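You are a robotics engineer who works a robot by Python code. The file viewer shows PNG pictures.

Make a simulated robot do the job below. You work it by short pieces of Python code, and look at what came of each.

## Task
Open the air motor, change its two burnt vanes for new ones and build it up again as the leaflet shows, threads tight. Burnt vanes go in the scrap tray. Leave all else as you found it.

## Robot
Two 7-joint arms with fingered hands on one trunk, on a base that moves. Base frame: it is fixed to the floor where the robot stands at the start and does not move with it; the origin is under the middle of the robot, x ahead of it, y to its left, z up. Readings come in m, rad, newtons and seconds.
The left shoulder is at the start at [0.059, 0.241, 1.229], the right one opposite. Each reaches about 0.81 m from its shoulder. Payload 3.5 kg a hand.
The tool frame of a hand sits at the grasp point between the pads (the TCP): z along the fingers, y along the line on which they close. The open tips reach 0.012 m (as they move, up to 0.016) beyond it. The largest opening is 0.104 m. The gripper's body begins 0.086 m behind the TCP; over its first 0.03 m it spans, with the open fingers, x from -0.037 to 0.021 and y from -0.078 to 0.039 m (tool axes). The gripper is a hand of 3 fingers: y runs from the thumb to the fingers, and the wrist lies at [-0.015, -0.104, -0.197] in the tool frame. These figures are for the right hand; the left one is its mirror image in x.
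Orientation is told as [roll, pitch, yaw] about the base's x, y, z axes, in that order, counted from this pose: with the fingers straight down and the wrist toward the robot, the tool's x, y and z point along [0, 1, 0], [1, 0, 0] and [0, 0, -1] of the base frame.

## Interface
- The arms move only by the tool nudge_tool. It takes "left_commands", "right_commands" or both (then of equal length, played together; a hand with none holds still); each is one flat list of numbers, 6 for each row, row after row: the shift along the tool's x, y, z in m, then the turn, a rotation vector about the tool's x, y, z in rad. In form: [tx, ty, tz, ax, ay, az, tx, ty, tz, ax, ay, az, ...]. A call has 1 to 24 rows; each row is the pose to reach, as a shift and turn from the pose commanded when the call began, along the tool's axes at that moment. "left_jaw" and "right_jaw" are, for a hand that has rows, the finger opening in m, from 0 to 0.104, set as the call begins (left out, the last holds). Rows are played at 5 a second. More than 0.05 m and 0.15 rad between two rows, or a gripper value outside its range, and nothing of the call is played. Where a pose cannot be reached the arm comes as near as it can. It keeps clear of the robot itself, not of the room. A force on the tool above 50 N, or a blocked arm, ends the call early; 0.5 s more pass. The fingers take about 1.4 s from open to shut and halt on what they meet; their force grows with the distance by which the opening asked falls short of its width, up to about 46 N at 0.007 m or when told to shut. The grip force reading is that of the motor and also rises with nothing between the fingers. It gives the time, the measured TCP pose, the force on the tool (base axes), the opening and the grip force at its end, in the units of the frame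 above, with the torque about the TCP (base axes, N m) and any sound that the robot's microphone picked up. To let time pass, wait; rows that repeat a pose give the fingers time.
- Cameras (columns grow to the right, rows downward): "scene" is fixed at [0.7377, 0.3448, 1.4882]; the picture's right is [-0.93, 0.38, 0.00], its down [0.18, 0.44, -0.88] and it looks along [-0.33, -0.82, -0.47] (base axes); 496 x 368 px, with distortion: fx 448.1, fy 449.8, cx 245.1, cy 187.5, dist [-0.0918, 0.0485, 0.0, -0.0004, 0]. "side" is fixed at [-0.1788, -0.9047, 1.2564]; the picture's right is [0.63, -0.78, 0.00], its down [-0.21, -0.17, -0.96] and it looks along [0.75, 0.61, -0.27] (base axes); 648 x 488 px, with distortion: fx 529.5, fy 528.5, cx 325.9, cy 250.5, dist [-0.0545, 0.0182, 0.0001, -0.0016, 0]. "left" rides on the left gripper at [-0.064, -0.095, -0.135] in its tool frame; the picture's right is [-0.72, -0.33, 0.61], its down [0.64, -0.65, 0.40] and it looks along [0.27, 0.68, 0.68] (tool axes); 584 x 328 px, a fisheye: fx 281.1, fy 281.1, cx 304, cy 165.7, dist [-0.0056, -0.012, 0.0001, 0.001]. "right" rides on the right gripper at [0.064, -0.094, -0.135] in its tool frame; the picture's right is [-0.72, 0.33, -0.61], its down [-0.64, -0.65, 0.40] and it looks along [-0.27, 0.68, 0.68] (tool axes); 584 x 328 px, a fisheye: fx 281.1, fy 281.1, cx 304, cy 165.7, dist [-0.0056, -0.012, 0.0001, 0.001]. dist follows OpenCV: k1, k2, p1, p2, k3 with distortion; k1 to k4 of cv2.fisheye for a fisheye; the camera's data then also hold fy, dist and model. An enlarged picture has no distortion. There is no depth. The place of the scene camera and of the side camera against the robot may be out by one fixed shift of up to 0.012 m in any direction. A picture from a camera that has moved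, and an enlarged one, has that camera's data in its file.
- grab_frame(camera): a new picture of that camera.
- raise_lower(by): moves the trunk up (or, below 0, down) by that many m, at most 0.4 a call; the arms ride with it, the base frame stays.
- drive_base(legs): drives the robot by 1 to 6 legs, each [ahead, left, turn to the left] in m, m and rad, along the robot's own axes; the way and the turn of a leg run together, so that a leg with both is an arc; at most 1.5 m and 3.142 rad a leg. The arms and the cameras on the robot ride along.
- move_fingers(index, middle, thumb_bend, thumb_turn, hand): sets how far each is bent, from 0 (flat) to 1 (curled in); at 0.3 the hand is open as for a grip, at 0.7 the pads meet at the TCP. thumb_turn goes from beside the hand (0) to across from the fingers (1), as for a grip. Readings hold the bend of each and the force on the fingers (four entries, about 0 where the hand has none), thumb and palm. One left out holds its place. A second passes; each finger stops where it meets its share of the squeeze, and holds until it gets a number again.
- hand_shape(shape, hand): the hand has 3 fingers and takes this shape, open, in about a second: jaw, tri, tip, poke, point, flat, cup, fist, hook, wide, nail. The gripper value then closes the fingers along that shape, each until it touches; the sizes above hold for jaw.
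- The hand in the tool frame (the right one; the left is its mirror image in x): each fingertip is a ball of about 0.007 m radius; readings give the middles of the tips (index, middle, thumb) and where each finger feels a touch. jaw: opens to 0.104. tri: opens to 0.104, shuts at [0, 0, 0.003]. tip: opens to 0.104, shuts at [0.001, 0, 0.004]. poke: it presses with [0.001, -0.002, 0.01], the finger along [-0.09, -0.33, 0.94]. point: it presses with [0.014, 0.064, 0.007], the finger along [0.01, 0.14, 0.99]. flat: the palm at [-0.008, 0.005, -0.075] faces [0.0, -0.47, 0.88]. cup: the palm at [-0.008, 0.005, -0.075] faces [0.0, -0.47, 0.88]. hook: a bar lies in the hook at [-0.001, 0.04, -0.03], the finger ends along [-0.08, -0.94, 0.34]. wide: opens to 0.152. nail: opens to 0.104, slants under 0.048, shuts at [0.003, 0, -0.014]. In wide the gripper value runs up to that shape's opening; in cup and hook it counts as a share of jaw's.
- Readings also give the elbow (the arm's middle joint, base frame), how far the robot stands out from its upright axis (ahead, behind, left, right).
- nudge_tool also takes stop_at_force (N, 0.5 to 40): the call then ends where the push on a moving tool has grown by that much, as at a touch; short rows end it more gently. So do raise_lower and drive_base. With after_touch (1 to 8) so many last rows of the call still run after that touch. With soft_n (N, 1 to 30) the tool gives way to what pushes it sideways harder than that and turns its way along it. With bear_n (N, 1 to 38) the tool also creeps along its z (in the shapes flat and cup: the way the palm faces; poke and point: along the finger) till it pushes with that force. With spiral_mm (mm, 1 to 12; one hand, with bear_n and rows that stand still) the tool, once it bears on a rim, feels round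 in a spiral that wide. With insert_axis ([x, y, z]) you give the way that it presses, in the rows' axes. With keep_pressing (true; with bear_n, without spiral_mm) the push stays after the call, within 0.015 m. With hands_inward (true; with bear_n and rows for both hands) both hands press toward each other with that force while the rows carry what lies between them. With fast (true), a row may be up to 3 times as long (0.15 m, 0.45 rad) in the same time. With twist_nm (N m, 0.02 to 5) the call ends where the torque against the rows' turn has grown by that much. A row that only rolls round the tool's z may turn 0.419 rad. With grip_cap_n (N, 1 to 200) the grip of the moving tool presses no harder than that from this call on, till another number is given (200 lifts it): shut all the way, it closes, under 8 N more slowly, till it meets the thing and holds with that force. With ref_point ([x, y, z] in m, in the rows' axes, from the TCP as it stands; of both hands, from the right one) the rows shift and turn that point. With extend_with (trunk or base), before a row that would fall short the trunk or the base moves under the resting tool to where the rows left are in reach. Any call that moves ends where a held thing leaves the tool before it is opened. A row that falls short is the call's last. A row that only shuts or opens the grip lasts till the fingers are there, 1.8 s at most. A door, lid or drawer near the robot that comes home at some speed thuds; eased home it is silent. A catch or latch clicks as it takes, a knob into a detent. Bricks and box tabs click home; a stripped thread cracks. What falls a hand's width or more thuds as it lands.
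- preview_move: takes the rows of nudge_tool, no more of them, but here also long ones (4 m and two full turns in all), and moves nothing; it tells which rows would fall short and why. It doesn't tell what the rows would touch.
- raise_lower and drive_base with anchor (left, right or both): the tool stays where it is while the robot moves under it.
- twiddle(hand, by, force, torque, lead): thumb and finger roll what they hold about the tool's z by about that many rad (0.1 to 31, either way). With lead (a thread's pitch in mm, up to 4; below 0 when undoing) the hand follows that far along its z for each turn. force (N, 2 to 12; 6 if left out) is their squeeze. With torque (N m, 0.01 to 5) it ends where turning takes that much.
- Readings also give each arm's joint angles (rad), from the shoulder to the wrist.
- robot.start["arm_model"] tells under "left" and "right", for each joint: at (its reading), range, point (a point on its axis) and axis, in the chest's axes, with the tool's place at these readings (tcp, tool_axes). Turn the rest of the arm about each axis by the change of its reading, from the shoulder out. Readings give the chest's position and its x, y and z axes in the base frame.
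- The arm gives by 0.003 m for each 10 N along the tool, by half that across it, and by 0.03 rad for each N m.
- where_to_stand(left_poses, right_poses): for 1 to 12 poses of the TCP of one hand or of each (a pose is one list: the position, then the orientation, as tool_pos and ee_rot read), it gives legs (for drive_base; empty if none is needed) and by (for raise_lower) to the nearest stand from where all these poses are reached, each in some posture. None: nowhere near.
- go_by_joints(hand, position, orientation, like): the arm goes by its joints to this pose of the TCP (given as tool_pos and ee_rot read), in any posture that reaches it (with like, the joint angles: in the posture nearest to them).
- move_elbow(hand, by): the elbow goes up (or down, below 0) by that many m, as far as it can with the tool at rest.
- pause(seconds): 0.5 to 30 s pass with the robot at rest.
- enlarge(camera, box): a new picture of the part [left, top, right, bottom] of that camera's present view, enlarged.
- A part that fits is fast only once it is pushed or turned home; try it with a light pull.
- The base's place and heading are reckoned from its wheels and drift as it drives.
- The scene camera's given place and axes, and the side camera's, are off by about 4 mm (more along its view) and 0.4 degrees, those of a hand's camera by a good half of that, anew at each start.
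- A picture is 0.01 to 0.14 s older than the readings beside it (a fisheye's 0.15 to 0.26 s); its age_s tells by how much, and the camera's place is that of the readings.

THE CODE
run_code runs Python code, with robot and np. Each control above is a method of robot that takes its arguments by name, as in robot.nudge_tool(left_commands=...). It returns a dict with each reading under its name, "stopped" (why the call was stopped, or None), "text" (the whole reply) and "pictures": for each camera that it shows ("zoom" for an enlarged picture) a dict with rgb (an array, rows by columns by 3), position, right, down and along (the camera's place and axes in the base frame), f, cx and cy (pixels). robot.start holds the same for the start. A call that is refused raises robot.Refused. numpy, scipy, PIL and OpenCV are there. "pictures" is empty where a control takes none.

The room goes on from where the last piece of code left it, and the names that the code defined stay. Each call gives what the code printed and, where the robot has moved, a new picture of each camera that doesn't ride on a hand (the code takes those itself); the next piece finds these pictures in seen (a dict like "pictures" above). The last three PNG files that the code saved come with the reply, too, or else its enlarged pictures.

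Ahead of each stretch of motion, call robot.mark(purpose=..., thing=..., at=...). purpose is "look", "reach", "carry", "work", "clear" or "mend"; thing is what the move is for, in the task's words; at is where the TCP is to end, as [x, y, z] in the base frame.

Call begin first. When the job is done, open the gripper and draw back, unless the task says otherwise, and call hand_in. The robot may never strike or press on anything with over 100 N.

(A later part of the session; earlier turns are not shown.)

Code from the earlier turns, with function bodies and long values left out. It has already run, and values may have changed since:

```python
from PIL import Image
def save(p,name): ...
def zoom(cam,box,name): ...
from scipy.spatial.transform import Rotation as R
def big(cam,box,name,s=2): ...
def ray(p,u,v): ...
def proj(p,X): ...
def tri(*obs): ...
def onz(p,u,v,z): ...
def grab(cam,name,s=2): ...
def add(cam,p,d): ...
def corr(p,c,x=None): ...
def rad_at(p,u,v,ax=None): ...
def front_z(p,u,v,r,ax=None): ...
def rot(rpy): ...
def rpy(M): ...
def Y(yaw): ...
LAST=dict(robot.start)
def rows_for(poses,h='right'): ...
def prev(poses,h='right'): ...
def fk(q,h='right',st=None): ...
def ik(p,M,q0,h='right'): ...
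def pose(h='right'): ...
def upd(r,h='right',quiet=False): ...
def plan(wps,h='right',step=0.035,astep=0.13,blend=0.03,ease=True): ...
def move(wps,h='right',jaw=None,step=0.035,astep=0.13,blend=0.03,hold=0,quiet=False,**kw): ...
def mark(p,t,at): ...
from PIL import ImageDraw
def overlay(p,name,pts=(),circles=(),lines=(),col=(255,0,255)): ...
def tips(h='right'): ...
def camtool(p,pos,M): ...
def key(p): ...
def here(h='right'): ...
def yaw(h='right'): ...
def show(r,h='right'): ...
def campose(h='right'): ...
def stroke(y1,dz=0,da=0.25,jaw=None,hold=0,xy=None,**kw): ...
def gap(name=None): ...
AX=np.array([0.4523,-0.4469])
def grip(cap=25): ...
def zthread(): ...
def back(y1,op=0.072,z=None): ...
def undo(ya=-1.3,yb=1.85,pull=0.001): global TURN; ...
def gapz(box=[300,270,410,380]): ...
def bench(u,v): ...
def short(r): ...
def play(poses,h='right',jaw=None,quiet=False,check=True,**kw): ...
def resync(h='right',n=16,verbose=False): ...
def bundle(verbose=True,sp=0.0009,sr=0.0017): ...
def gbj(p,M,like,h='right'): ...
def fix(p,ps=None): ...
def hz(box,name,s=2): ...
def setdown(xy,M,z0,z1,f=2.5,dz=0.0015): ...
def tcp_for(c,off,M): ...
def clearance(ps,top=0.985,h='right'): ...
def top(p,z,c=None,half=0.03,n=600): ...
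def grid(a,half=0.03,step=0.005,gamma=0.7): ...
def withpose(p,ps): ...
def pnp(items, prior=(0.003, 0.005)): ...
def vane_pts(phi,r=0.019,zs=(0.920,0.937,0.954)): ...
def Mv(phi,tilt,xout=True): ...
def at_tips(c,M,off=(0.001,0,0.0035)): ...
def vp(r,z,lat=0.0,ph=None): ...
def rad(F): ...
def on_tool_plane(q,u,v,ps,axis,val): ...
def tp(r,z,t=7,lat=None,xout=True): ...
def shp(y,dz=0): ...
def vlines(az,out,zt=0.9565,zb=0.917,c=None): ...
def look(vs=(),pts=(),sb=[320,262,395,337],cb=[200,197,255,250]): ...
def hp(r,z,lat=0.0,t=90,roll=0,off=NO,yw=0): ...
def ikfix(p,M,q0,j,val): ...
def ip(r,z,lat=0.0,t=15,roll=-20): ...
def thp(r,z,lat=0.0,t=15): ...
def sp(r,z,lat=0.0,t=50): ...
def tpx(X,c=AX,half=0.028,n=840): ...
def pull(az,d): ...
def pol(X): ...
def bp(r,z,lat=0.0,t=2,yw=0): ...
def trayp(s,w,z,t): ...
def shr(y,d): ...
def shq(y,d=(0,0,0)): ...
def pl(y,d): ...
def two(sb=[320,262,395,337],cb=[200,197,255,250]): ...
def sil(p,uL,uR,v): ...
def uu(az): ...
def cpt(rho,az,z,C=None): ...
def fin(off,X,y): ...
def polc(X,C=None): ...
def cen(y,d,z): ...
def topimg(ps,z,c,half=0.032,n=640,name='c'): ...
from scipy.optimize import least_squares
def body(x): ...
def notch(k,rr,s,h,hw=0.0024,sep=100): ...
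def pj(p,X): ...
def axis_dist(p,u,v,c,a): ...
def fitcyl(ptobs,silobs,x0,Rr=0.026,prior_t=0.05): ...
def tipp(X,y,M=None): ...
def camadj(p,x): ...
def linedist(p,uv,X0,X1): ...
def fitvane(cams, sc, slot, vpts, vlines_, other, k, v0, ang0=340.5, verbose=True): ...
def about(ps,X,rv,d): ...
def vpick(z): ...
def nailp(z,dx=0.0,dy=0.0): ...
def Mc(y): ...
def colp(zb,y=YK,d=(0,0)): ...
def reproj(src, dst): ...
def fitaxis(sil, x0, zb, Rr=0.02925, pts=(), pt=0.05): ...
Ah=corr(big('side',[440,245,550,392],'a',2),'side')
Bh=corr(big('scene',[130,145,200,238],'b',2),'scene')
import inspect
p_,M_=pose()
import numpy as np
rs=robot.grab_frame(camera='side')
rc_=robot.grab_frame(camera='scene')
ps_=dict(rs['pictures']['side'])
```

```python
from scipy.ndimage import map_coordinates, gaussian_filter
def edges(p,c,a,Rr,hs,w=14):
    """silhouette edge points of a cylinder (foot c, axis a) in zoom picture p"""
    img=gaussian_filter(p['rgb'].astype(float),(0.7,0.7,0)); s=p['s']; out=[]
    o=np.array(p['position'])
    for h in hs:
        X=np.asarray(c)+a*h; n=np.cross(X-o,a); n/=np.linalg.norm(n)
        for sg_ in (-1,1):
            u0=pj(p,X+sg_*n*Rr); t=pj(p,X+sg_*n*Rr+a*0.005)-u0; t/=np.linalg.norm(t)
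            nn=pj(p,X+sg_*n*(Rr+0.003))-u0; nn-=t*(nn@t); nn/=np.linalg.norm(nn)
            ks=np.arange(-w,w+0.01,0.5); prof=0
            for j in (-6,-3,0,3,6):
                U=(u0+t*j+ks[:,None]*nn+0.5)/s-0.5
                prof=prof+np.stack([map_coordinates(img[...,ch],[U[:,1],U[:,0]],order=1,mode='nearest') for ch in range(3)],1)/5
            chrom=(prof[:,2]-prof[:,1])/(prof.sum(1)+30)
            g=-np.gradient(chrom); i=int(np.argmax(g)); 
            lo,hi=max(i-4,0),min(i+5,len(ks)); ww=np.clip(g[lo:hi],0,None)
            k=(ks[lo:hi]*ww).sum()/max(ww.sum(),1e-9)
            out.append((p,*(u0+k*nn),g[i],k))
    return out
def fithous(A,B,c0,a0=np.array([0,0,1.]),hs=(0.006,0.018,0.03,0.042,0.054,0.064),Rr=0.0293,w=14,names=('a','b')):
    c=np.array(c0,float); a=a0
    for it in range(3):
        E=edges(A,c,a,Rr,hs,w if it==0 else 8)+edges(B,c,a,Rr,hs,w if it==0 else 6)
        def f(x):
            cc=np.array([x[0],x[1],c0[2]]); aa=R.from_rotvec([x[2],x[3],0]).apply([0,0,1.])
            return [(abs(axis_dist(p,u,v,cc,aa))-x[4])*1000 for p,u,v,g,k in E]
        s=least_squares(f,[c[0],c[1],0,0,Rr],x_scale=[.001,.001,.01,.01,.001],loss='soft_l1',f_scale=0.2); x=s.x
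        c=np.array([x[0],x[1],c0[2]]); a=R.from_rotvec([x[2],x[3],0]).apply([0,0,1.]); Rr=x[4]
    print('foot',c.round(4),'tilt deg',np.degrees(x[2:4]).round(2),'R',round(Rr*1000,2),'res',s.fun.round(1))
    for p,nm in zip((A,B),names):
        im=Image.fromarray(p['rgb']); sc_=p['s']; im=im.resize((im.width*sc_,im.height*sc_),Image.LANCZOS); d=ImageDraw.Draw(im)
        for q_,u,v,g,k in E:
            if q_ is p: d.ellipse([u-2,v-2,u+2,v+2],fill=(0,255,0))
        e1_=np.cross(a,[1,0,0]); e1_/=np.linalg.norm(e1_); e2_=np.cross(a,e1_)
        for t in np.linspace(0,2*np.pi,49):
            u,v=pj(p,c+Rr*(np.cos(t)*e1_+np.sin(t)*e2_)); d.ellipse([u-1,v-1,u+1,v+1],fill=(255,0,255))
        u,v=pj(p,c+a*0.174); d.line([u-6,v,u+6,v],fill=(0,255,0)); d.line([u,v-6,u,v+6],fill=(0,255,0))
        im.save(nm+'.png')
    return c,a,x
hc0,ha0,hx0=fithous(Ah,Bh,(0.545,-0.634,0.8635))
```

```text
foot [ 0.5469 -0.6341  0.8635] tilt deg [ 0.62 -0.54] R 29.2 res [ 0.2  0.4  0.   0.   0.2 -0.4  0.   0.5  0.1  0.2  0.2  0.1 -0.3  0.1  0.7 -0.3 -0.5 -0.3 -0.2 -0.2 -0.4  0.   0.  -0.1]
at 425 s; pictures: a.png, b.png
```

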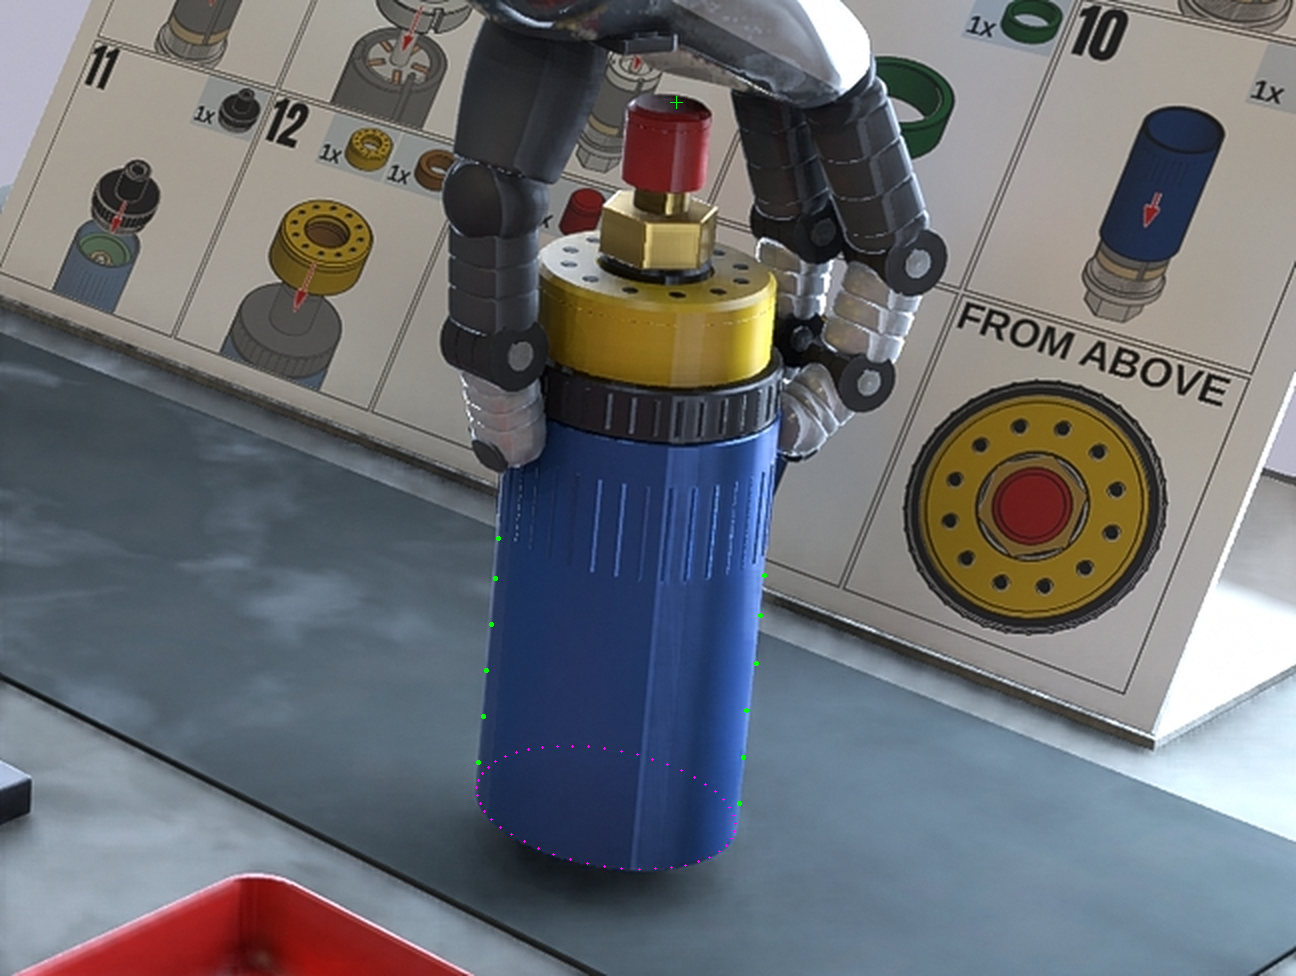

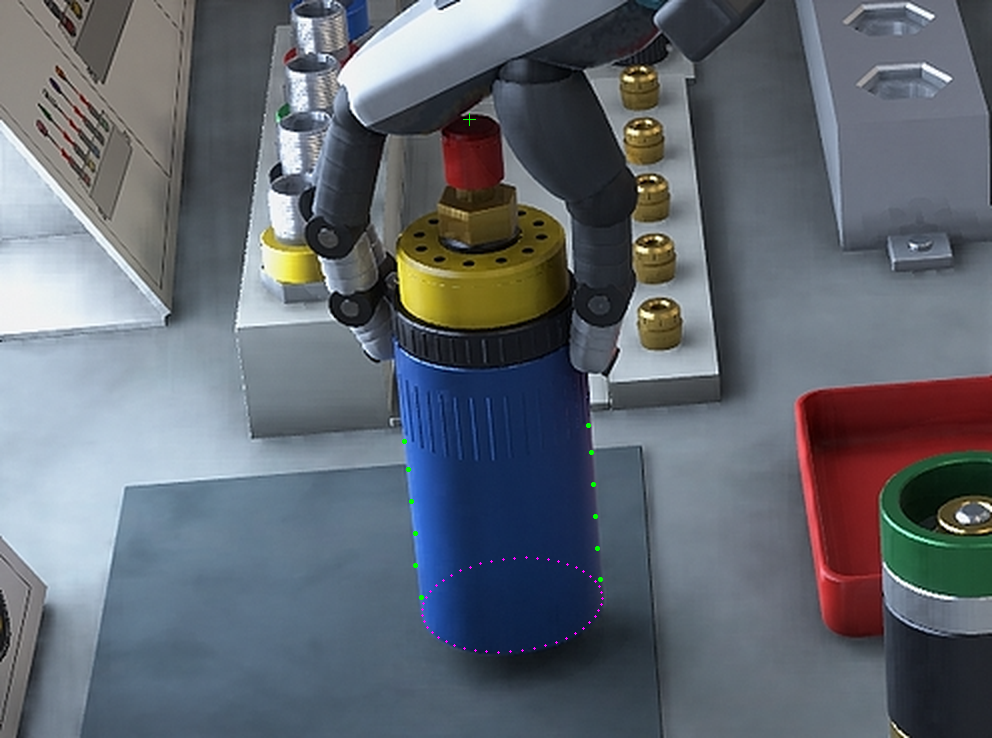

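```python
def fithous(A,B,c0,a0=np.array([0,0,1.]),hs=(0.006,0.018,0.03,0.042,0.054,0.064),Rr=0.0293,w=14,names=('a','b'),caps=()):
    c=np.array(c0,float); a=a0
    for it in range(3):
        E=edges(A,c,a,Rr,hs,w if it==0 else 8)+edges(B,c,a,Rr,hs,w if it==0 else 6)
        def f(x):
            cc=np.array([x[0],x[1],c0[2]]); aa=R.from_rotvec([x[2],x[3],0]).apply([0,0,1.])
            return [(abs(axis_dist(p,u,v,cc,aa))-x[4])*1000 for p,u,v,g,k in E]+[axis_dist(p,u,v,cc,aa)*1000 for p,u,v in caps for _ in range(4)]
        s=least_squares(f,[c[0],c[1],0,0,Rr],x_scale=[.001,.001,.01,.01,.001],loss='soft_l1',f_scale=0.3); x=s.x
        c=np.array([x[0],x[1],c0[2]]); a=R.from_rotvec([x[2],x[3],0]).apply([0,0,1.]); Rr=x[4]
    print('foot',c.round(4),'tilt deg',np.degrees(x[2:4]).round(2),'R',round(Rr*1000,2),'res',s.fun.round(1))
    for p,nm in zip((A,B),names):
        im=Image.fromarray(p['rgb']); sc_=p['s']; im=im.resize((im.width*sc_,im.height*sc_),Image.LANCZOS); d=ImageDraw.Draw(im)
        for q_,u,v,g,k in E:
            if q_ is p: d.ellipse([u-2,v-2,u+2,v+2],fill=(0,255,0))
        e1_=np.cross(a,[1,0,0]); e1_/=np.linalg.norm(e1_); e2_=np.cross(a,e1_)
        for t in np.linspace(0,2*np.pi,49):
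            u,v=pj(p,c+Rr*(np.cos(t)*e1_+np.sin(t)*e2_)); d.ellipse([u-1,v-1,u+1,v+1],fill=(255,0,255))
        u,v=pj(p,c+a*0.1728); d.line([u-6,v,u+6,v],fill=(0,255,0)); d.line([u,v-6,u,v+6],fill=(0,255,0))
        im.save(nm+'.png')
    return c,a,x
def redcap(p,X):
    u,v=pj(p,X)/p['s']; a=p['rgb'].astype(float); r_=int(abs(pj(p,np.array(X)+[0,0,0.022])[1]-pj(p,X)[1])/p['s'])
    m=(a[...,0]>1.7*a[...,1])&(a[...,0]>1.5*a[...,2])&(a[...,0]>35); yy,xx=np.nonzero(m); k=(abs(xx-u)<r_)&(abs(yy-v)<r_)
    xx,yy=xx[k],yy[k]; vm=int(np.median(yy)); cs=[(xx[yy==j].min()+xx[yy==j].max())/2 for j in range(vm-3,vm+4)]
    return (p,(np.mean(cs)+0.5)*p['s']-0.5,(vm+0.5)*p['s']-0.5)
caps=[(Ah,666,150),(Bh,472.5,153)]
print([redcap(p,[0.5455,-0.635,1.028])[1:] for p in (Bh,)])
hc0,ha0,hx0=fithous(Ah,Bh,(0.545,-0.634,0.8635),caps=caps,names=('x1','x2'))
p_,M_=pose()
HF_T=M_.T@(hc0-p_); HA_T=M_.T@ha0; print('foot in tool',HF_T,'axis in tool',HA_T)
def hpose(foot,yw):
    M=Y(yw); a=M@HA_T; rv=np.cross(a,[0,0,1.]); M=R.from_rotvec(rv).as_matrix()@M
    return (np.asarray(foot)-M@HF_T,M)
for yw in (1.85,1.6,1.2):
    g_=hpose([0.4521,-0.4468,0.992],yw); print(yw,g_[0],rpy(g_[1]))
    wps=[(np.array([0.540,-0.622,1.085]),Y(-0.2)),(np.array([0.478,-0.50,1.115]),Y(yw-0.45)),(g_[0]+[0,0,0.012],g_[1]),g_]
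    ps=plan(wps,step=0.035,astep=0.14); print(len(ps))
    print(prev(ps[:24])['text'][:300])
    print(prev([g_,(g_[0]-[0,0,0.095],g_[1])])['text'][:300])
```

```text
[(np.float64(472.64285714285717), 160.5)]
foot [ 0.5468 -0.6344  0.8635] tilt deg [ 0.02 -0.43] R 29.16 res [ 0.4  0.2  0.3 -0.1  0.3 -0.3 -0.1  0.6 -0.1  0.4 -0.1  0.4 -0.1  0.1  0.7 -0.3 -0.3 -0.2 -0.1 -0.2 -0.3 -0.  -0.1 -0.  -0.1 -0.1 -0.1 -0.1 -0.
 -0.  -0.  -0. ]
foot in tool [-0.0006  0.0013  0.103 ] axis in tool [-0.0005 -0.009  -1.    ]
1.85 [ 0.4516 -0.4474  1.095 ] [-0.0005  0.009   1.85  ]
20
every row is in reach
right fingertips at the last pose, as now bent (base frame): [[0.437, -0.418, 1.091], [0.455, -0.414, 1.091], [0.461, -0.48, 1.092]]
every row is in reach
right fingertips at the last pose, as now bent (base frame): [[0.437, -0.418, 0.996], [0.455, -0.414, 0.996], [0.461, -0.48, 0.997]]
1.6 [ 0.4515 -0.4472  1.095 ] [-0.0005  0.009   1.6   ]
18
every row is in reach
right fingertips at the last pose, as now bent (base frame): [[0.444, -0.416, 1.091], [0.462, -0.416, 1.091], [0.452, -0.481, 1.092]]
every row is in reach
right fingertips at the last pose, as now bent (base frame): [[0.444, -0.416, 0.996], [0.462, -0.416, 0.996], [0.452, -0.481, 0.997]]
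1.2 [ 0.4514 -0.447   1.095 ] [-0.0005  0.009   1.2   ]
15
every row is in reach
right fingertips at the last pose, as now bent (base frame): [[0.457, -0.415, 1.091], [0.474, -0.423, 1.091], [0.439, -0.479, 1.092]]
every row is in reach
right fingertips at the last pose, as now bent (base frame): [[0.457, -0.415, 0.996], [0.474, -0.423, 0.996], [0.439, -0.479, 0.997]]
at 425 s; pictures: scene, side, x1.png, x2.png
```

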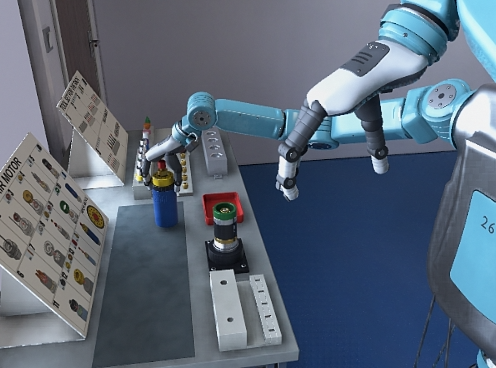

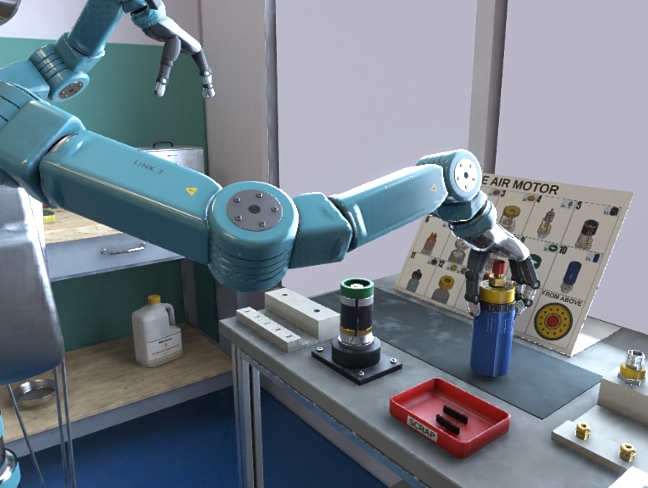

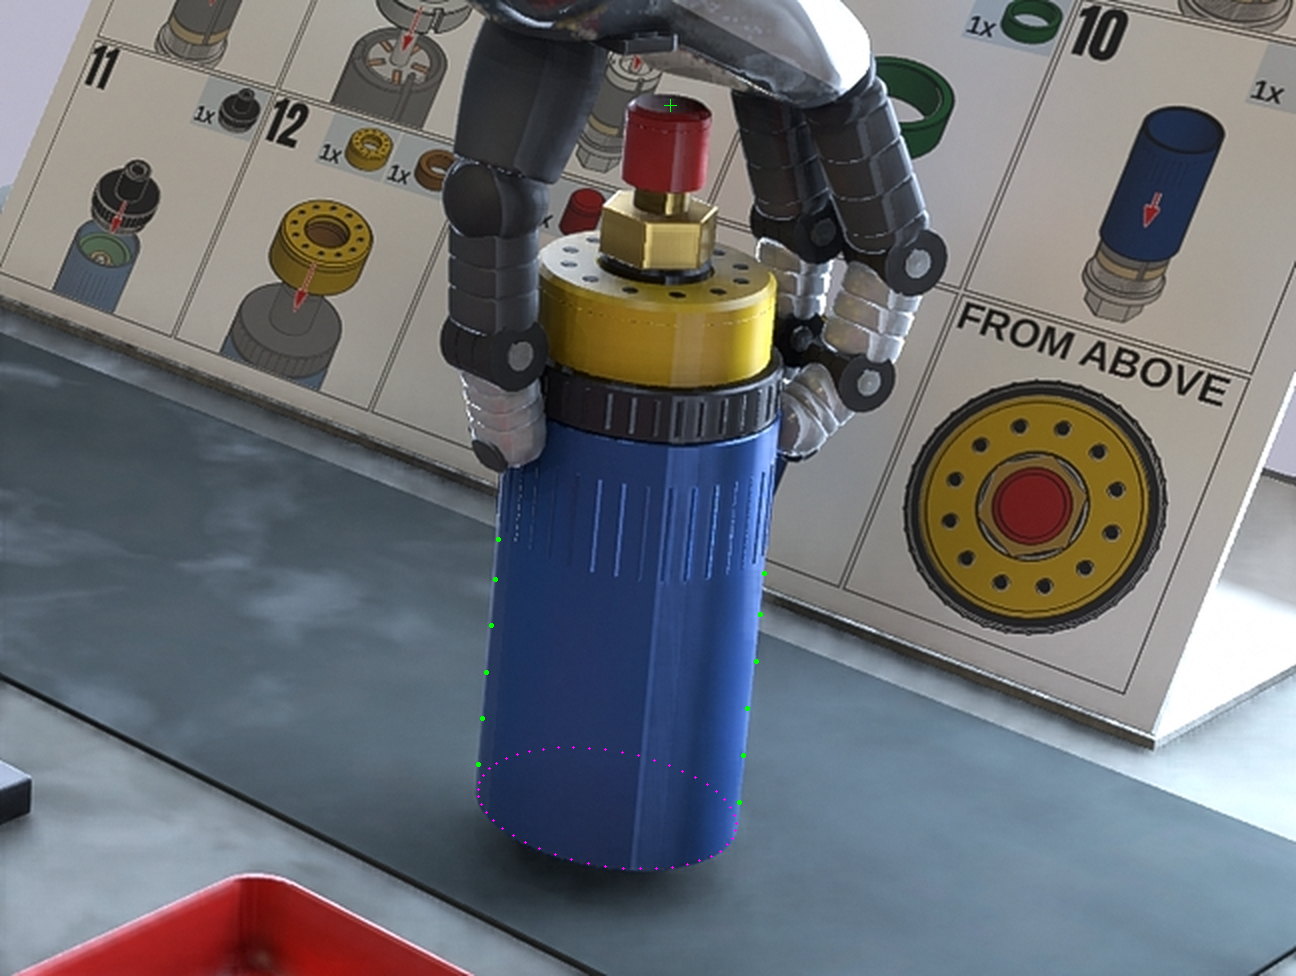

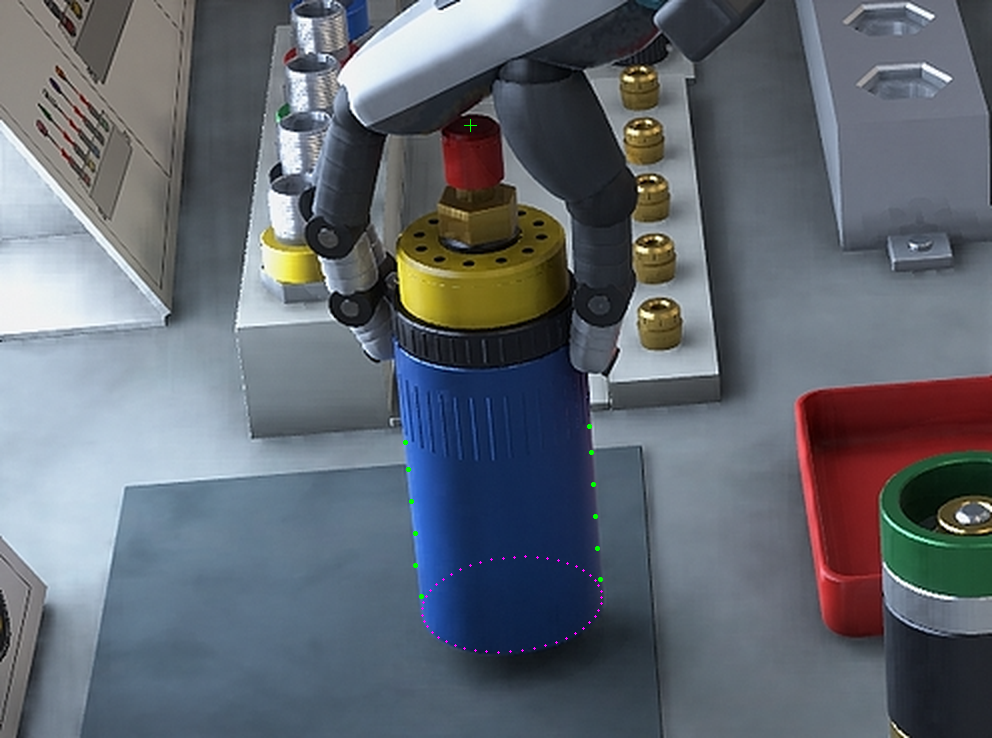

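```python
YW=1.85
g_=hpose([0.4521,-0.4468,0.992],YW)
wps=[(np.array([0.540,-0.622,1.085]),Y(-0.1)),(np.array([0.478,-0.50,1.120]),Y(YW-0.45)),(g_[0]+[0,0,0.016],g_[1]),g_]
ps=plan(wps,step=0.035,astep=0.14)
print('clear',clearance(ps))
for p_,M_ in ps:
    f_=p_+M_@HF_T
    if np.linalg.norm(f_[:2]-AX)<0.08: print(f_.round(4))
assert clearance(ps).min()>0.02
mark('carry','blue housing',g_[0]-[0,0,0.095])
r=play(ps)
A=corr(big('side',[268,180,448,380],'a'),'side'); B=corr(big('scene',[170,120,280,250],'b'),'scene')
```

```text
clear [0.162  0.1248 0.1527]
[ 0.4886 -0.5177  1.0115]
[ 0.4851 -0.5112  1.0129]
[ 0.4777 -0.4967  1.0144]
[ 0.4667 -0.4752  1.0129]
[ 0.4588 -0.4599  1.0103]
[ 0.4525 -0.4476  1.0051]
[ 0.4521 -0.4468  0.992 ]
t 429.9 stop None | pos [0.4505, -0.448, 1.0978] rot [-0.001, 0.007, 1.846] F [0.2, 0.0, -4.4] T [0.0, 0.05, -0.01] w 0.045 g 25.1 ff [15.0, 10.7, 0.1, 0.0, 24.6, 0.1]
    {'right_touch': [[0.0065, 0.0279, 0.0038], [-0.0083, 0.0267, 0.0037], [0.0004, -0.0304, 0.0033]]}
at 430 s; pictures: scene, side, a.png, b.png
```

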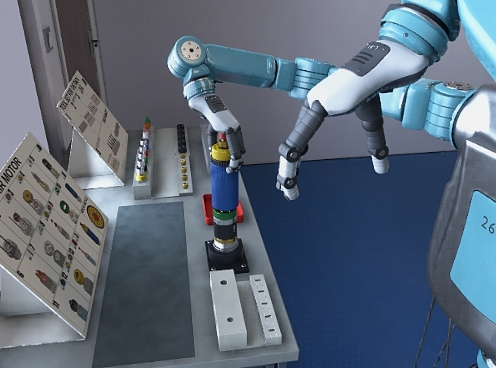

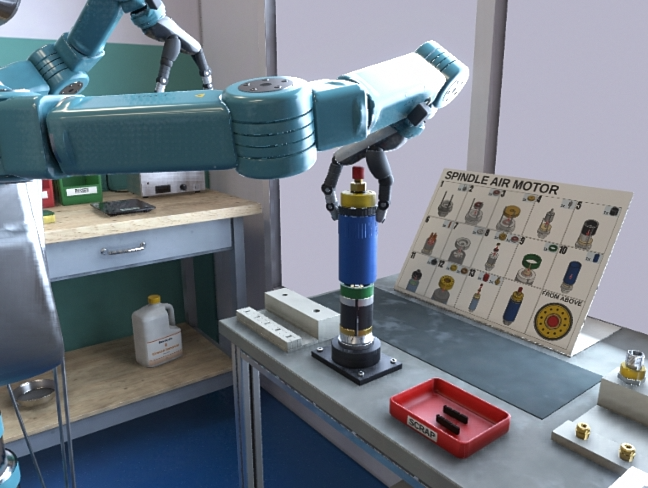

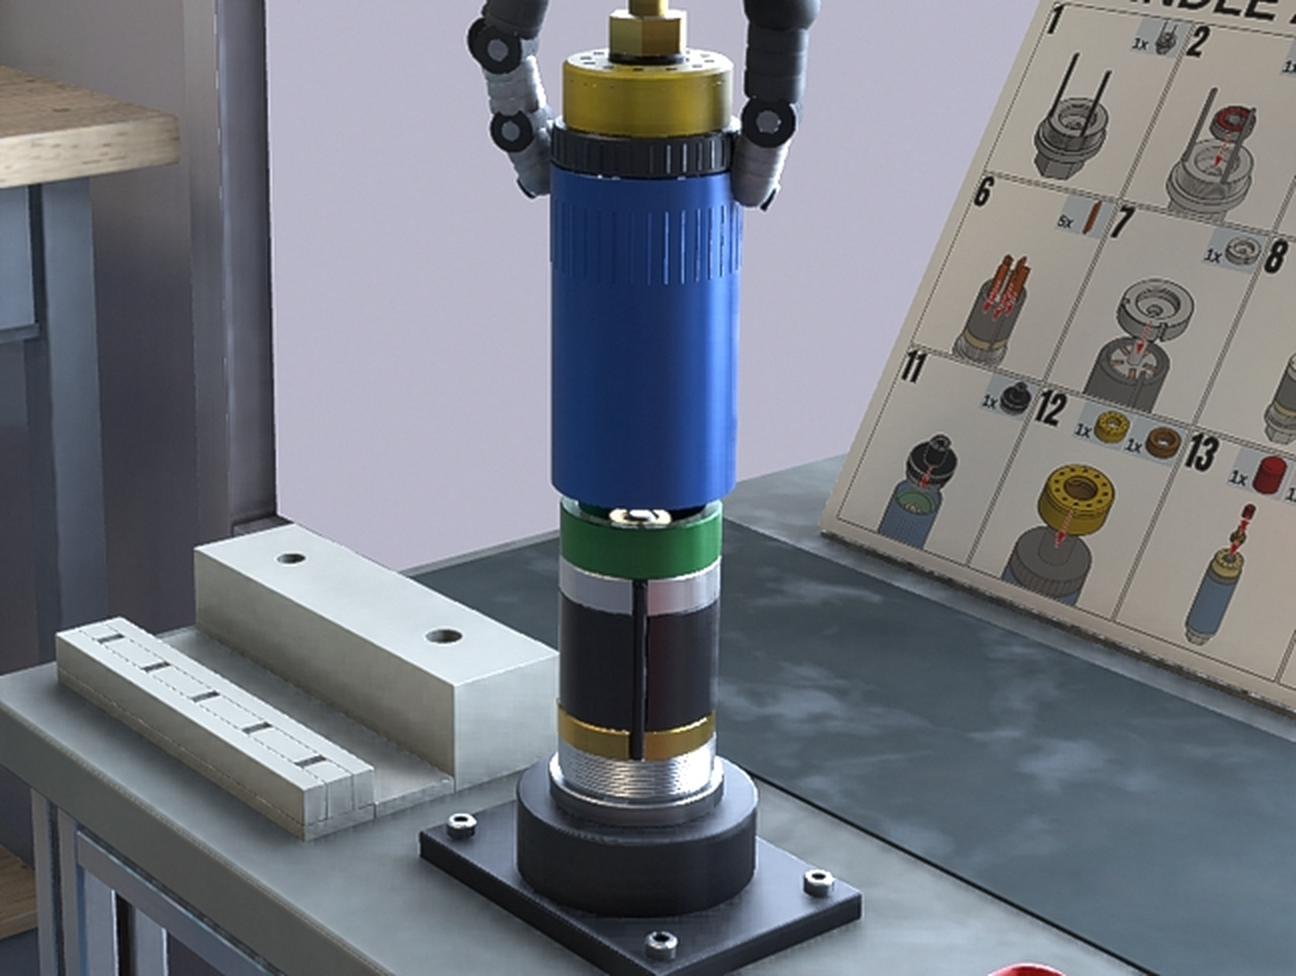

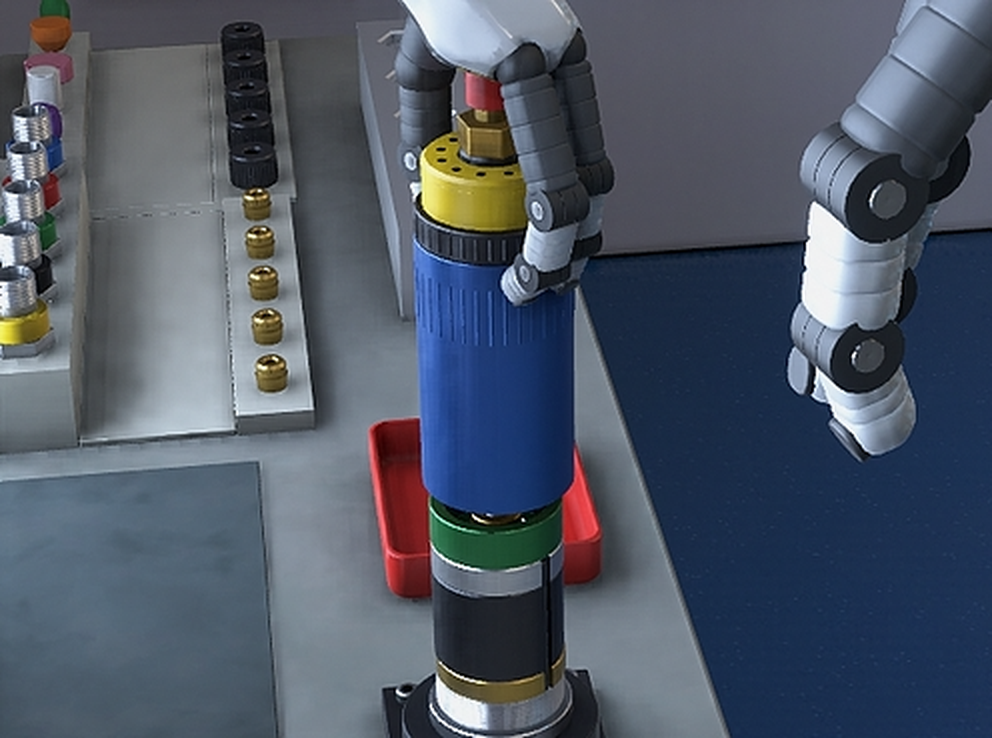

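```python
def edges(p,c,a,Rr,hs,w=14):
    img=gaussian_filter(p['rgb'].astype(float),(0.6,0.6,0)); s=p['s']; out=[]
    o=np.array(p['position'])
    for h in hs:
        X=np.asarray(c)+a*h; n=np.cross(X-o,a); n/=np.linalg.norm(n)
        for sg_ in (-1,1):
            u0=pj(p,X+sg_*n*Rr); t=pj(p,X+sg_*n*Rr+a*0.005)-u0; t/=np.linalg.norm(t)
            nn=pj(p,X+sg_*n*(Rr+0.003))-u0; nn-=t*(nn@t); nn/=np.linalg.norm(nn)
            ks=np.arange(-w,w+0.01,0.5); prof=0
            for j in (-6,-3,0,3,6):
                U=(u0+t*j+ks[:,None]*nn+0.5)/s-0.5
                prof=prof+np.stack([map_coordinates(img[...,ch],[U[:,1],U[:,0]],order=1,mode='nearest') for ch in range(3)],1)/5
            g=np.linalg.norm(np.gradient(prof,axis=0),axis=1); i=int(np.argmax(g))
            lo,hi=max(i-4,0),min(i+5,len(ks)); ww=g[lo:hi]**2
            k=(ks[lo:hi]*ww).sum()/max(ww.sum(),1e-9)
            out.append((p,*(u0+k*nn),g[i],k))
    return out
A=corr(big('side',[303,190,413,310],'a'),'side'); B=corr(big('scene',[190,150,262,235],'b'),'scene')
p_,M_=pose(); print('pred foot',p_+M_@HF_T, M_@HA_T)
hc1,ha1,hx1=fithous(A,B,p_+M_@HF_T,hs=(0.006,0.016,0.026,0.036,0.046,0.056,0.066,0.08),Rr=0.0295)
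def fitring(A,B,c0,Rr,hs,w=9):
    c=np.array(c0,float); a=np.array([0,0,1.])
    for it in range(2):
        E=edges(A,c,a,Rr,hs,w)+edges(B,c,a,Rr,hs,w)
        s=least_squares(lambda x:[(abs(axis_dist(p,u,v,np.array([x[0],x[1],c0[2]]),a))-x[2])*1000 for p,u,v,g,k in E],[c[0],c[1],Rr],x_scale=1e-3,loss='soft_l1',f_scale=0.2)
        c=np.array([s.x[0],s.x[1],c0[2]]); Rr=s.x[2]; w=5
    print('ring',c.round(4),'R',round(Rr*1000,2),s.fun.round(1)); return c
sc1=fitring(A,B,(0.4519,-0.4469,0.972),0.026,(0.003,0.006,0.009))
```

```text
pred foot [ 0.451  -0.4472  0.9948] [ 0.0001 -0.002   1.    ]
foot [ 0.45   -0.4486  0.9948] tilt deg [-0.94 -0.07] R 29.32 res [ 0.   0.4 -0.1 -1.1 -0.1 -0.9 -0.2  0.5 -0.3 -0.4 -0.3 -0.5 -0.4 -0.6 -0.1  0.   0.2  0.4  0.1  0.3  0.2  0.3  0.   0.   0.1  0.1  0.3  0.   0.4
 -0.  -0.3  0.3]
ring [ 0.4521 -0.4467  0.972 ] R 26.0 [-0.   0.   0.2  0.1  0.1  0.   0.  -0.1 -0.  -0.  -0.1 -0. ]
at 430 s; pictures: a.png, b.png
```

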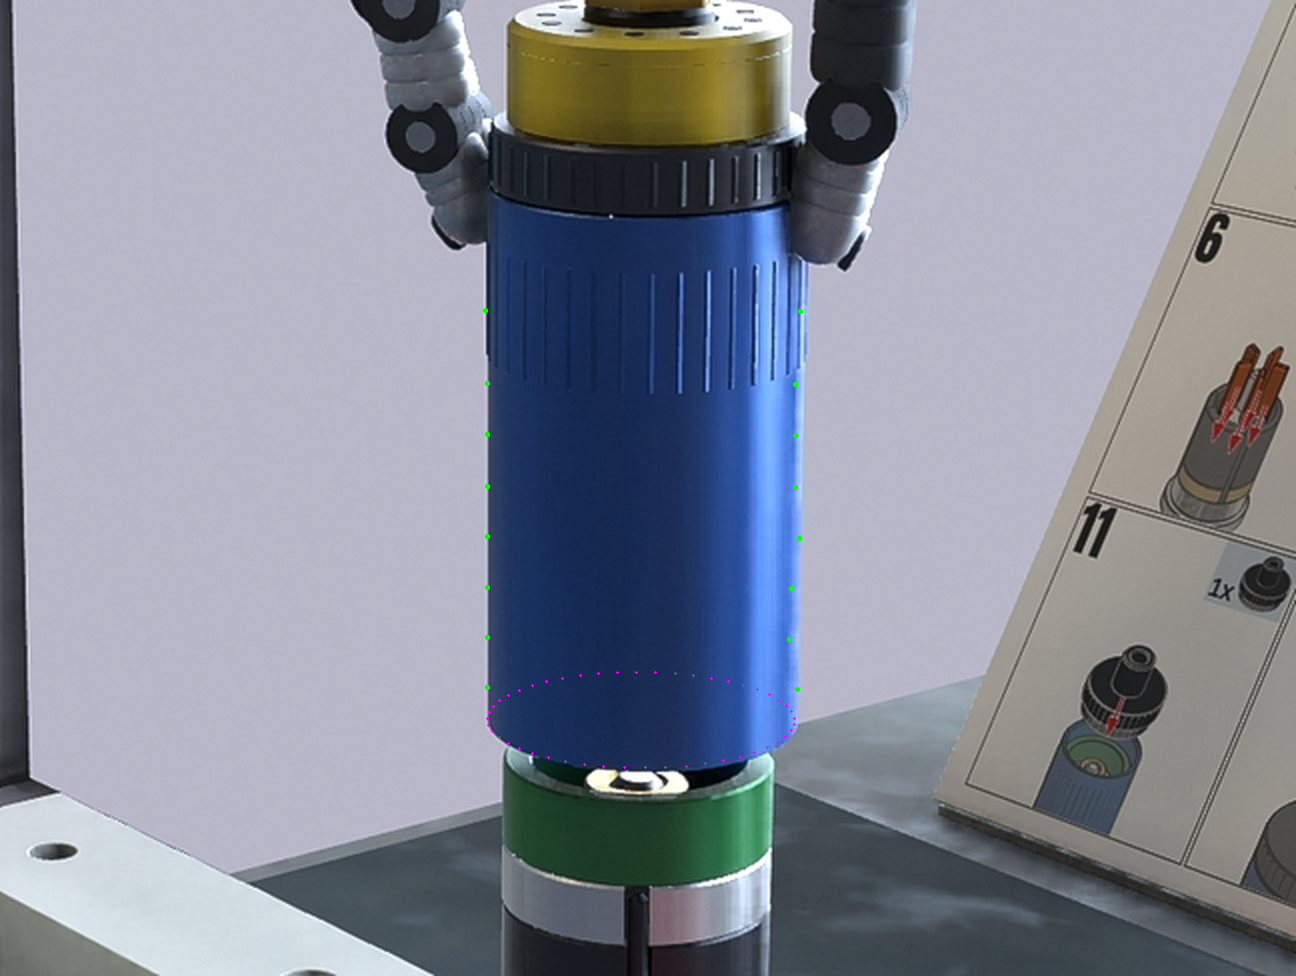

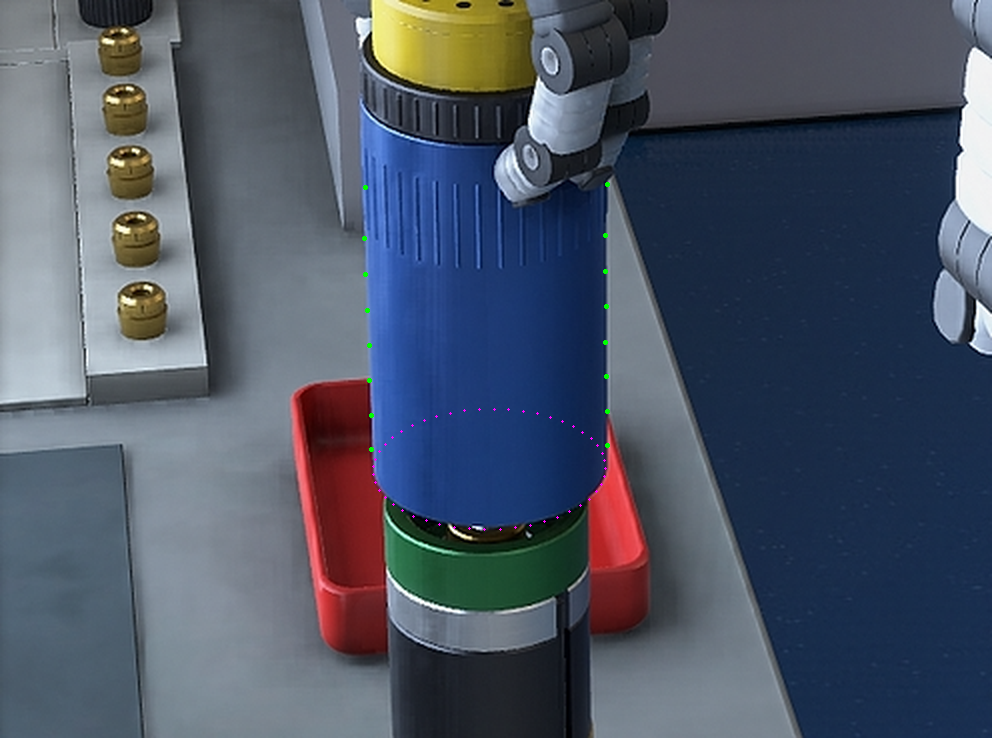

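```python
def prof_edge(p,u0,nn,w,outer=True,t=None,half=6):
    img=gaussian_filter(p['rgb'].astype(float),(0.6,0.6,0)); s=p['s']; ks=np.arange(-w,w+0.01,0.5); t=np.array([-nn[1],nn[0]]); prof=0
    for j in np.linspace(-half,half,5):
        U=(u0+t*j+ks[:,None]*nn+0.5)/s-0.5
        prof=prof+np.stack([map_coordinates(img[...,ch],[U[:,1],U[:,0]],order=1,mode='nearest') for ch in range(3)],1)/5
    g=np.linalg.norm(np.gradient(prof,axis=0),axis=1); i=int(np.argmax(g))
    if outer:
        pk=[j for j in range(1,len(g)-1) if g[j]>=g[j-1] and g[j]>=g[j+1] and g[j]>0.45*g.max()]
        if pk: i=pk[-1]
    lo,hi=max(i-3,0),min(i+4,len(ks)); ww=g[lo:hi]**2
    return u0+nn*(ks[lo:hi]*ww).sum()/max(ww.sum(),1e-9)
def edges(p,c,a,Rr,hs,w=14):
    out=[]; o=np.array(p['position'])
    for h in hs:
        X=np.asarray(c)+a*h; n=np.cross(X-o,a); n/=np.linalg.norm(n)
        for sg_ in (-1,1):
            u0=pj(p,X+sg_*n*Rr); t=pj(p,X+sg_*n*Rr+a*0.005)-u0; t/=np.linalg.norm(t)
            nn=pj(p,X+sg_*n*(Rr+0.003))-u0; nn-=t*(nn@t); nn/=np.linalg.norm(nn)
            out.append((p,*prof_edge(p,u0,nn,w),1,0))
    return out
def rimpts(p,c,Rr,angs=(-40,-25,-10,10,25,40),w=8):
    o=np.array(p['position']); a0=np.arctan2(*(o[:2]-c[:2])[::-1]); out=[]
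    for an in angs:
        t=a0+np.radians(an); P_=lambda t:pj(p,c+Rr*np.array([np.cos(t),np.sin(t),0])); u0=P_(t); tt_=P_(t+0.02)-u0; tt_/=np.linalg.norm(tt_)
        nn=np.array([-tt_[1],tt_[0]]); nn*=np.sign(nn[1]); out.append((p,*prof_edge(p,u0,nn,w,outer=False,half=3)))
    return out
def rimres(p,u,v,c,a,Rr):
    o=np.array(p['position']); d=ray(p,u,v); d=d[1] if isinstance(d,tuple) else d; d=d/np.linalg.norm(d)
    X=o+d*((c-o)@a)/(d@a); return (np.linalg.norm(X-c)-Rr)*abs(d@a)
def fitfull(A,B,c0,Rr,hs,tilt=True,rim=True,names=None,w=12,extra=()):
    c=np.array(c0,float); a=np.array([0,0,1.])
    for it in range(3):
        E=edges(A,c,a,Rr,hs,w)+edges(B,c,a,Rr,hs,w); Q=rimpts(A,c,Rr,w=w)+rimpts(B,c,Rr,w=w) if rim else []
        def f(x):
            aa=R.from_rotvec([x[3],x[4],0]).apply([0,0,1.])
            return [(abs(axis_dist(p,u,v,x[:3],aa))-x[5])*1000 for p,u,v,g,k in E]+[rimres(p,u,v,x[:3],aa,x[5])*700 for p,u,v in Q]+[axis_dist(p,u,v,x[:3],aa)*1000 for p,u,v in extra for _ in range(3)]+[x[3]*(1 if tilt else 1e3),x[4]*(1 if tilt else 1e3),(x[2]-c0[2])*10]
        s=least_squares(f,[*c,0,0,Rr],x_scale=[.001,.001,.001,.01,.01,.001],loss='soft_l1',f_scale=0.2); x=s.x
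        c=x[:3].copy(); a=R.from_rotvec([x[3],x[4],0]).apply([0,0,1.]); Rr=x[5]; w=7
    print('c',c.round(4),'tilt deg',np.degrees(x[3:5]).round(2),'R',round(Rr*1000,2),'res',s.fun.round(1))
    if names:
      for p,nm in zip((A,B),names):
        im=Image.fromarray(p['rgb']); sc_=p['s']; im=im.resize((im.width*sc_,im.height*sc_),Image.LANCZOS); d=ImageDraw.Draw(im)
        for q_,u,v,*_ in E+Q:
            if q_ is p: d.ellipse([u-2,v-2,u+2,v+2],fill=(255,0,255))
        im.save(nm+'.png')
    return c,a
hc1,ha1=fitfull(A,B,(0.451,-0.448,0.995),0.0295,(0.006,0.016,0.026,0.036,0.046,0.056,0.066),names=('a','b'))
sc1,_=fitfull(A,B,(0.4521,-0.4467,0.972),0.026,(0.003,0.006,0.009),tilt=False,w=8)
```

```text
c [ 0.4495 -0.4491  0.9948] tilt deg [-0.39  0.02] R 29.6 res [-0.1 -0.1 -0.   0.  -0.  -0.1 -0.  -0.2  0.  -0.1  0.1 -0.   0.1 -0.2  0.2  1.  -0.   0.   0.1 -0.   0.2  0.   0.3  0.1  0.1 -0.2  0.1 -0.2  0.2
  0.2  0.1  0.1  0.1  0.7 -0.2 -0.3 -0.1 -0.2 -0.3 -0.2 -0.   0.  -0. ]
c [ 0.4517 -0.447   0.9697] tilt deg [ 0. -0.] R 26.12 res [ 0.  -0.2  0.1 -0.1  0.1 -0.   0.2  0.3  0.2 -0.4  0.1 -0.4  0.1  0.1  0.2  0.1  0.1 -0.  -0.2 -0.2 -0.2 -0.2 -0.2  0.9  0.  -0.  -0. ]
at 430 s; pictures: a.png, b.png
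```

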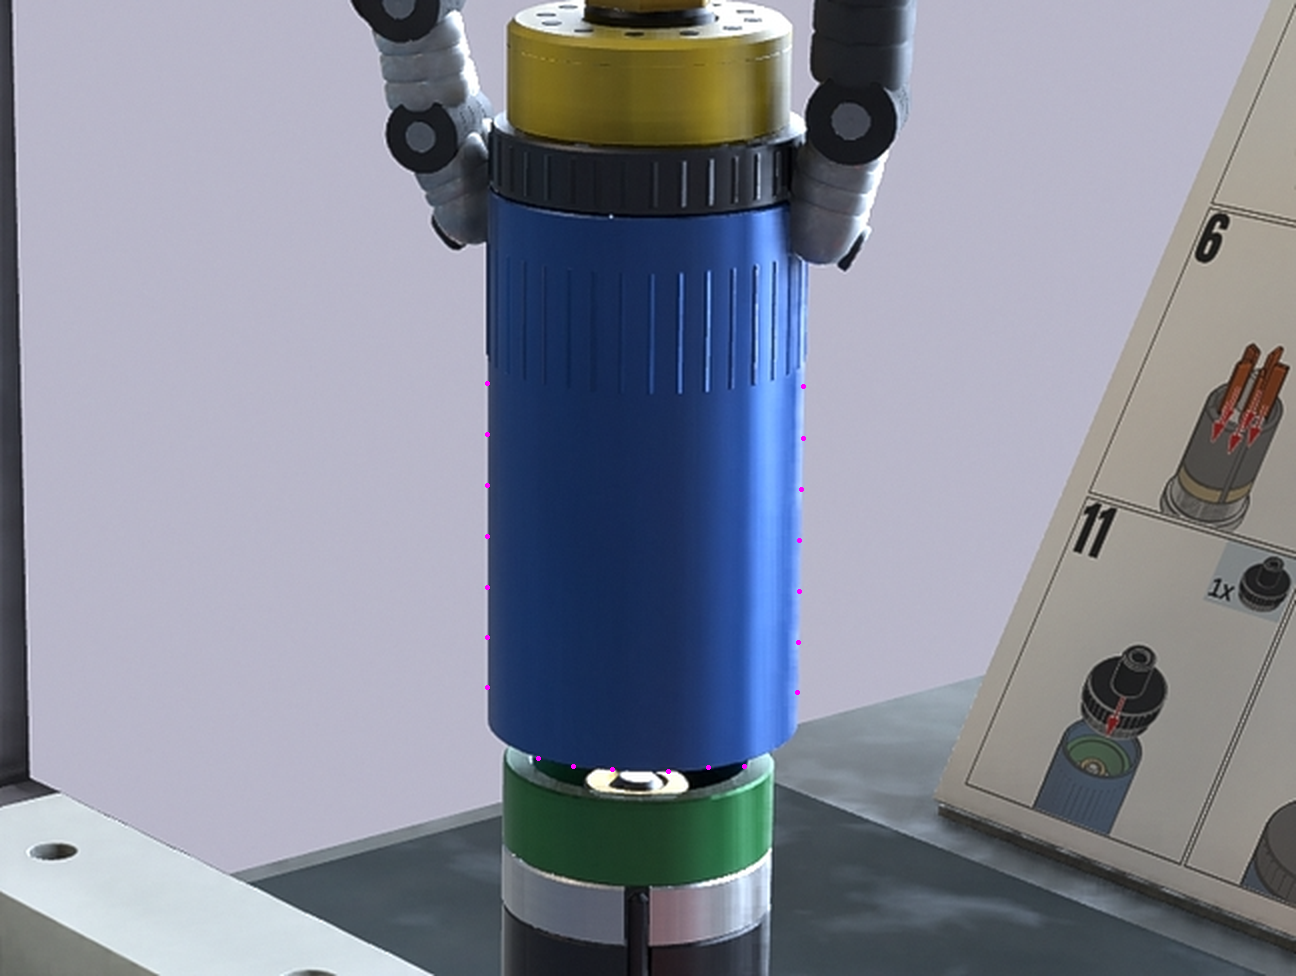

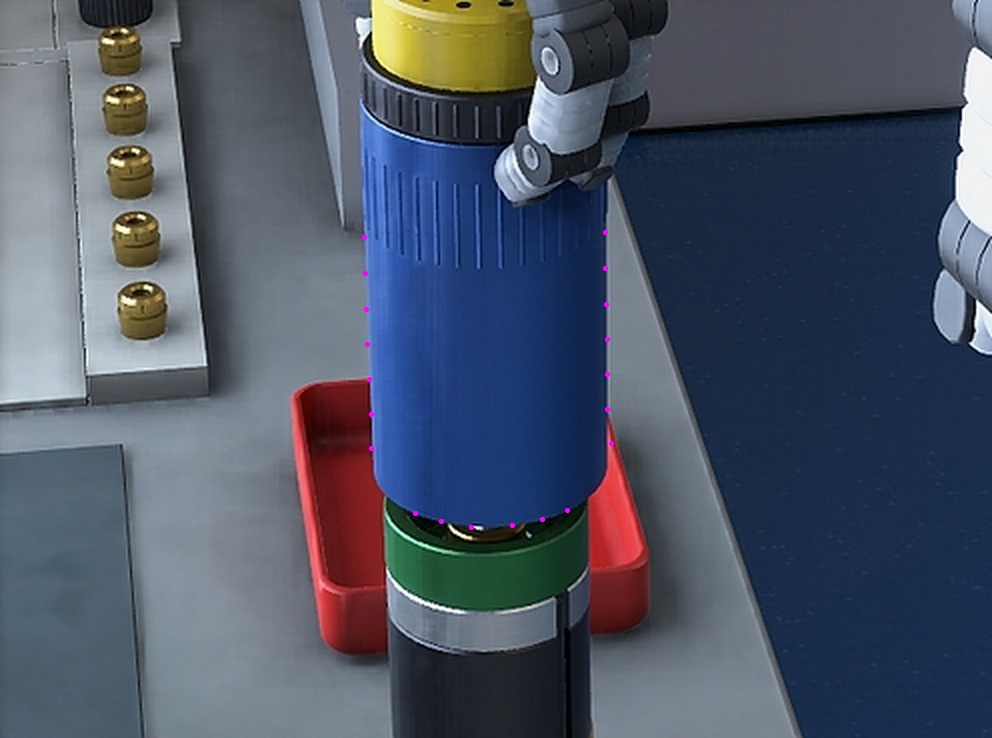

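```python
tgtc=np.array([0.4518,-0.4469,0.9895])
g_=about(here(),hc1,np.cross(ha1,[0,0,1.])*0.8,(tgtc-hc1)*[0.9,0.9,1])
r=play([g_,g_])
def meas(names=('a','b'),zs=None,hs=(0.006,0.016,0.026,0.036,0.046,0.056,0.066),rim=True):
    p_,M_=pose(); f0=p_+M_@HF_T
    v=int(round((0.9948-f0[2])*620)); v2=int(round((0.9948-f0[2])*390))
    A=corr(big('side',[303,190+v,413,310+v],'a'),'side'); B=corr(big('scene',[190,150+v2,262,235+v2],'b'),'scene')
    c,a=fitfull(A,B,f0,0.0296,hs,names=names,rim=rim)
    print('pred',f0.round(4),'in tool',(M_.T@(c-p_)).round(4),(M_.T@a).round(4))
    return c,a,A,B
hc1,ha1,A,B=meas()
```

```text
t 430.4 stop None | pos [0.4517, -0.4464, 1.0893] rot [0.001, 0.004, 1.846] F [0.3, 0.1, -4.7] T [-0.01, 0.01, 0.03] w 0.045 g 25.1 ff [14.9, 10.5, 0.1, 0.1, 24.3, 0.0]
    {'right_touch': [[0.0053, 0.0281, 0.0045], [-0.0088, 0.0266, 0.0043], [0.0002, -0.0301, 0.0029]]}
c [ 0.4528 -0.4473  0.9876] tilt deg [-0.2  -0.22] R 29.58 res [-0.   0.2  0.1  0.   0.  -0.2  0.1 -0.1  0.1 -0.1  0.1 -0.1  0.1  0.   0.   0.3 -0.1 -0.1 -0.  -0.2  0.1 -0.1  0.3 -0.1 -0.  -0.1  0.2 -0.1  0.1
  0.1  0.1  0.2  0.1  0.2 -0.2 -0.2 -0.2 -0.2 -0.1 -0.2 -0.  -0.   0. ]
pred [ 0.4519 -0.4454  0.9863] in tool [-0.0009 -0.0008  0.1017] [ 0.0038  0.0004 -1.    ]
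at 430 s; pictures: scene, side, a.png, b.png
```

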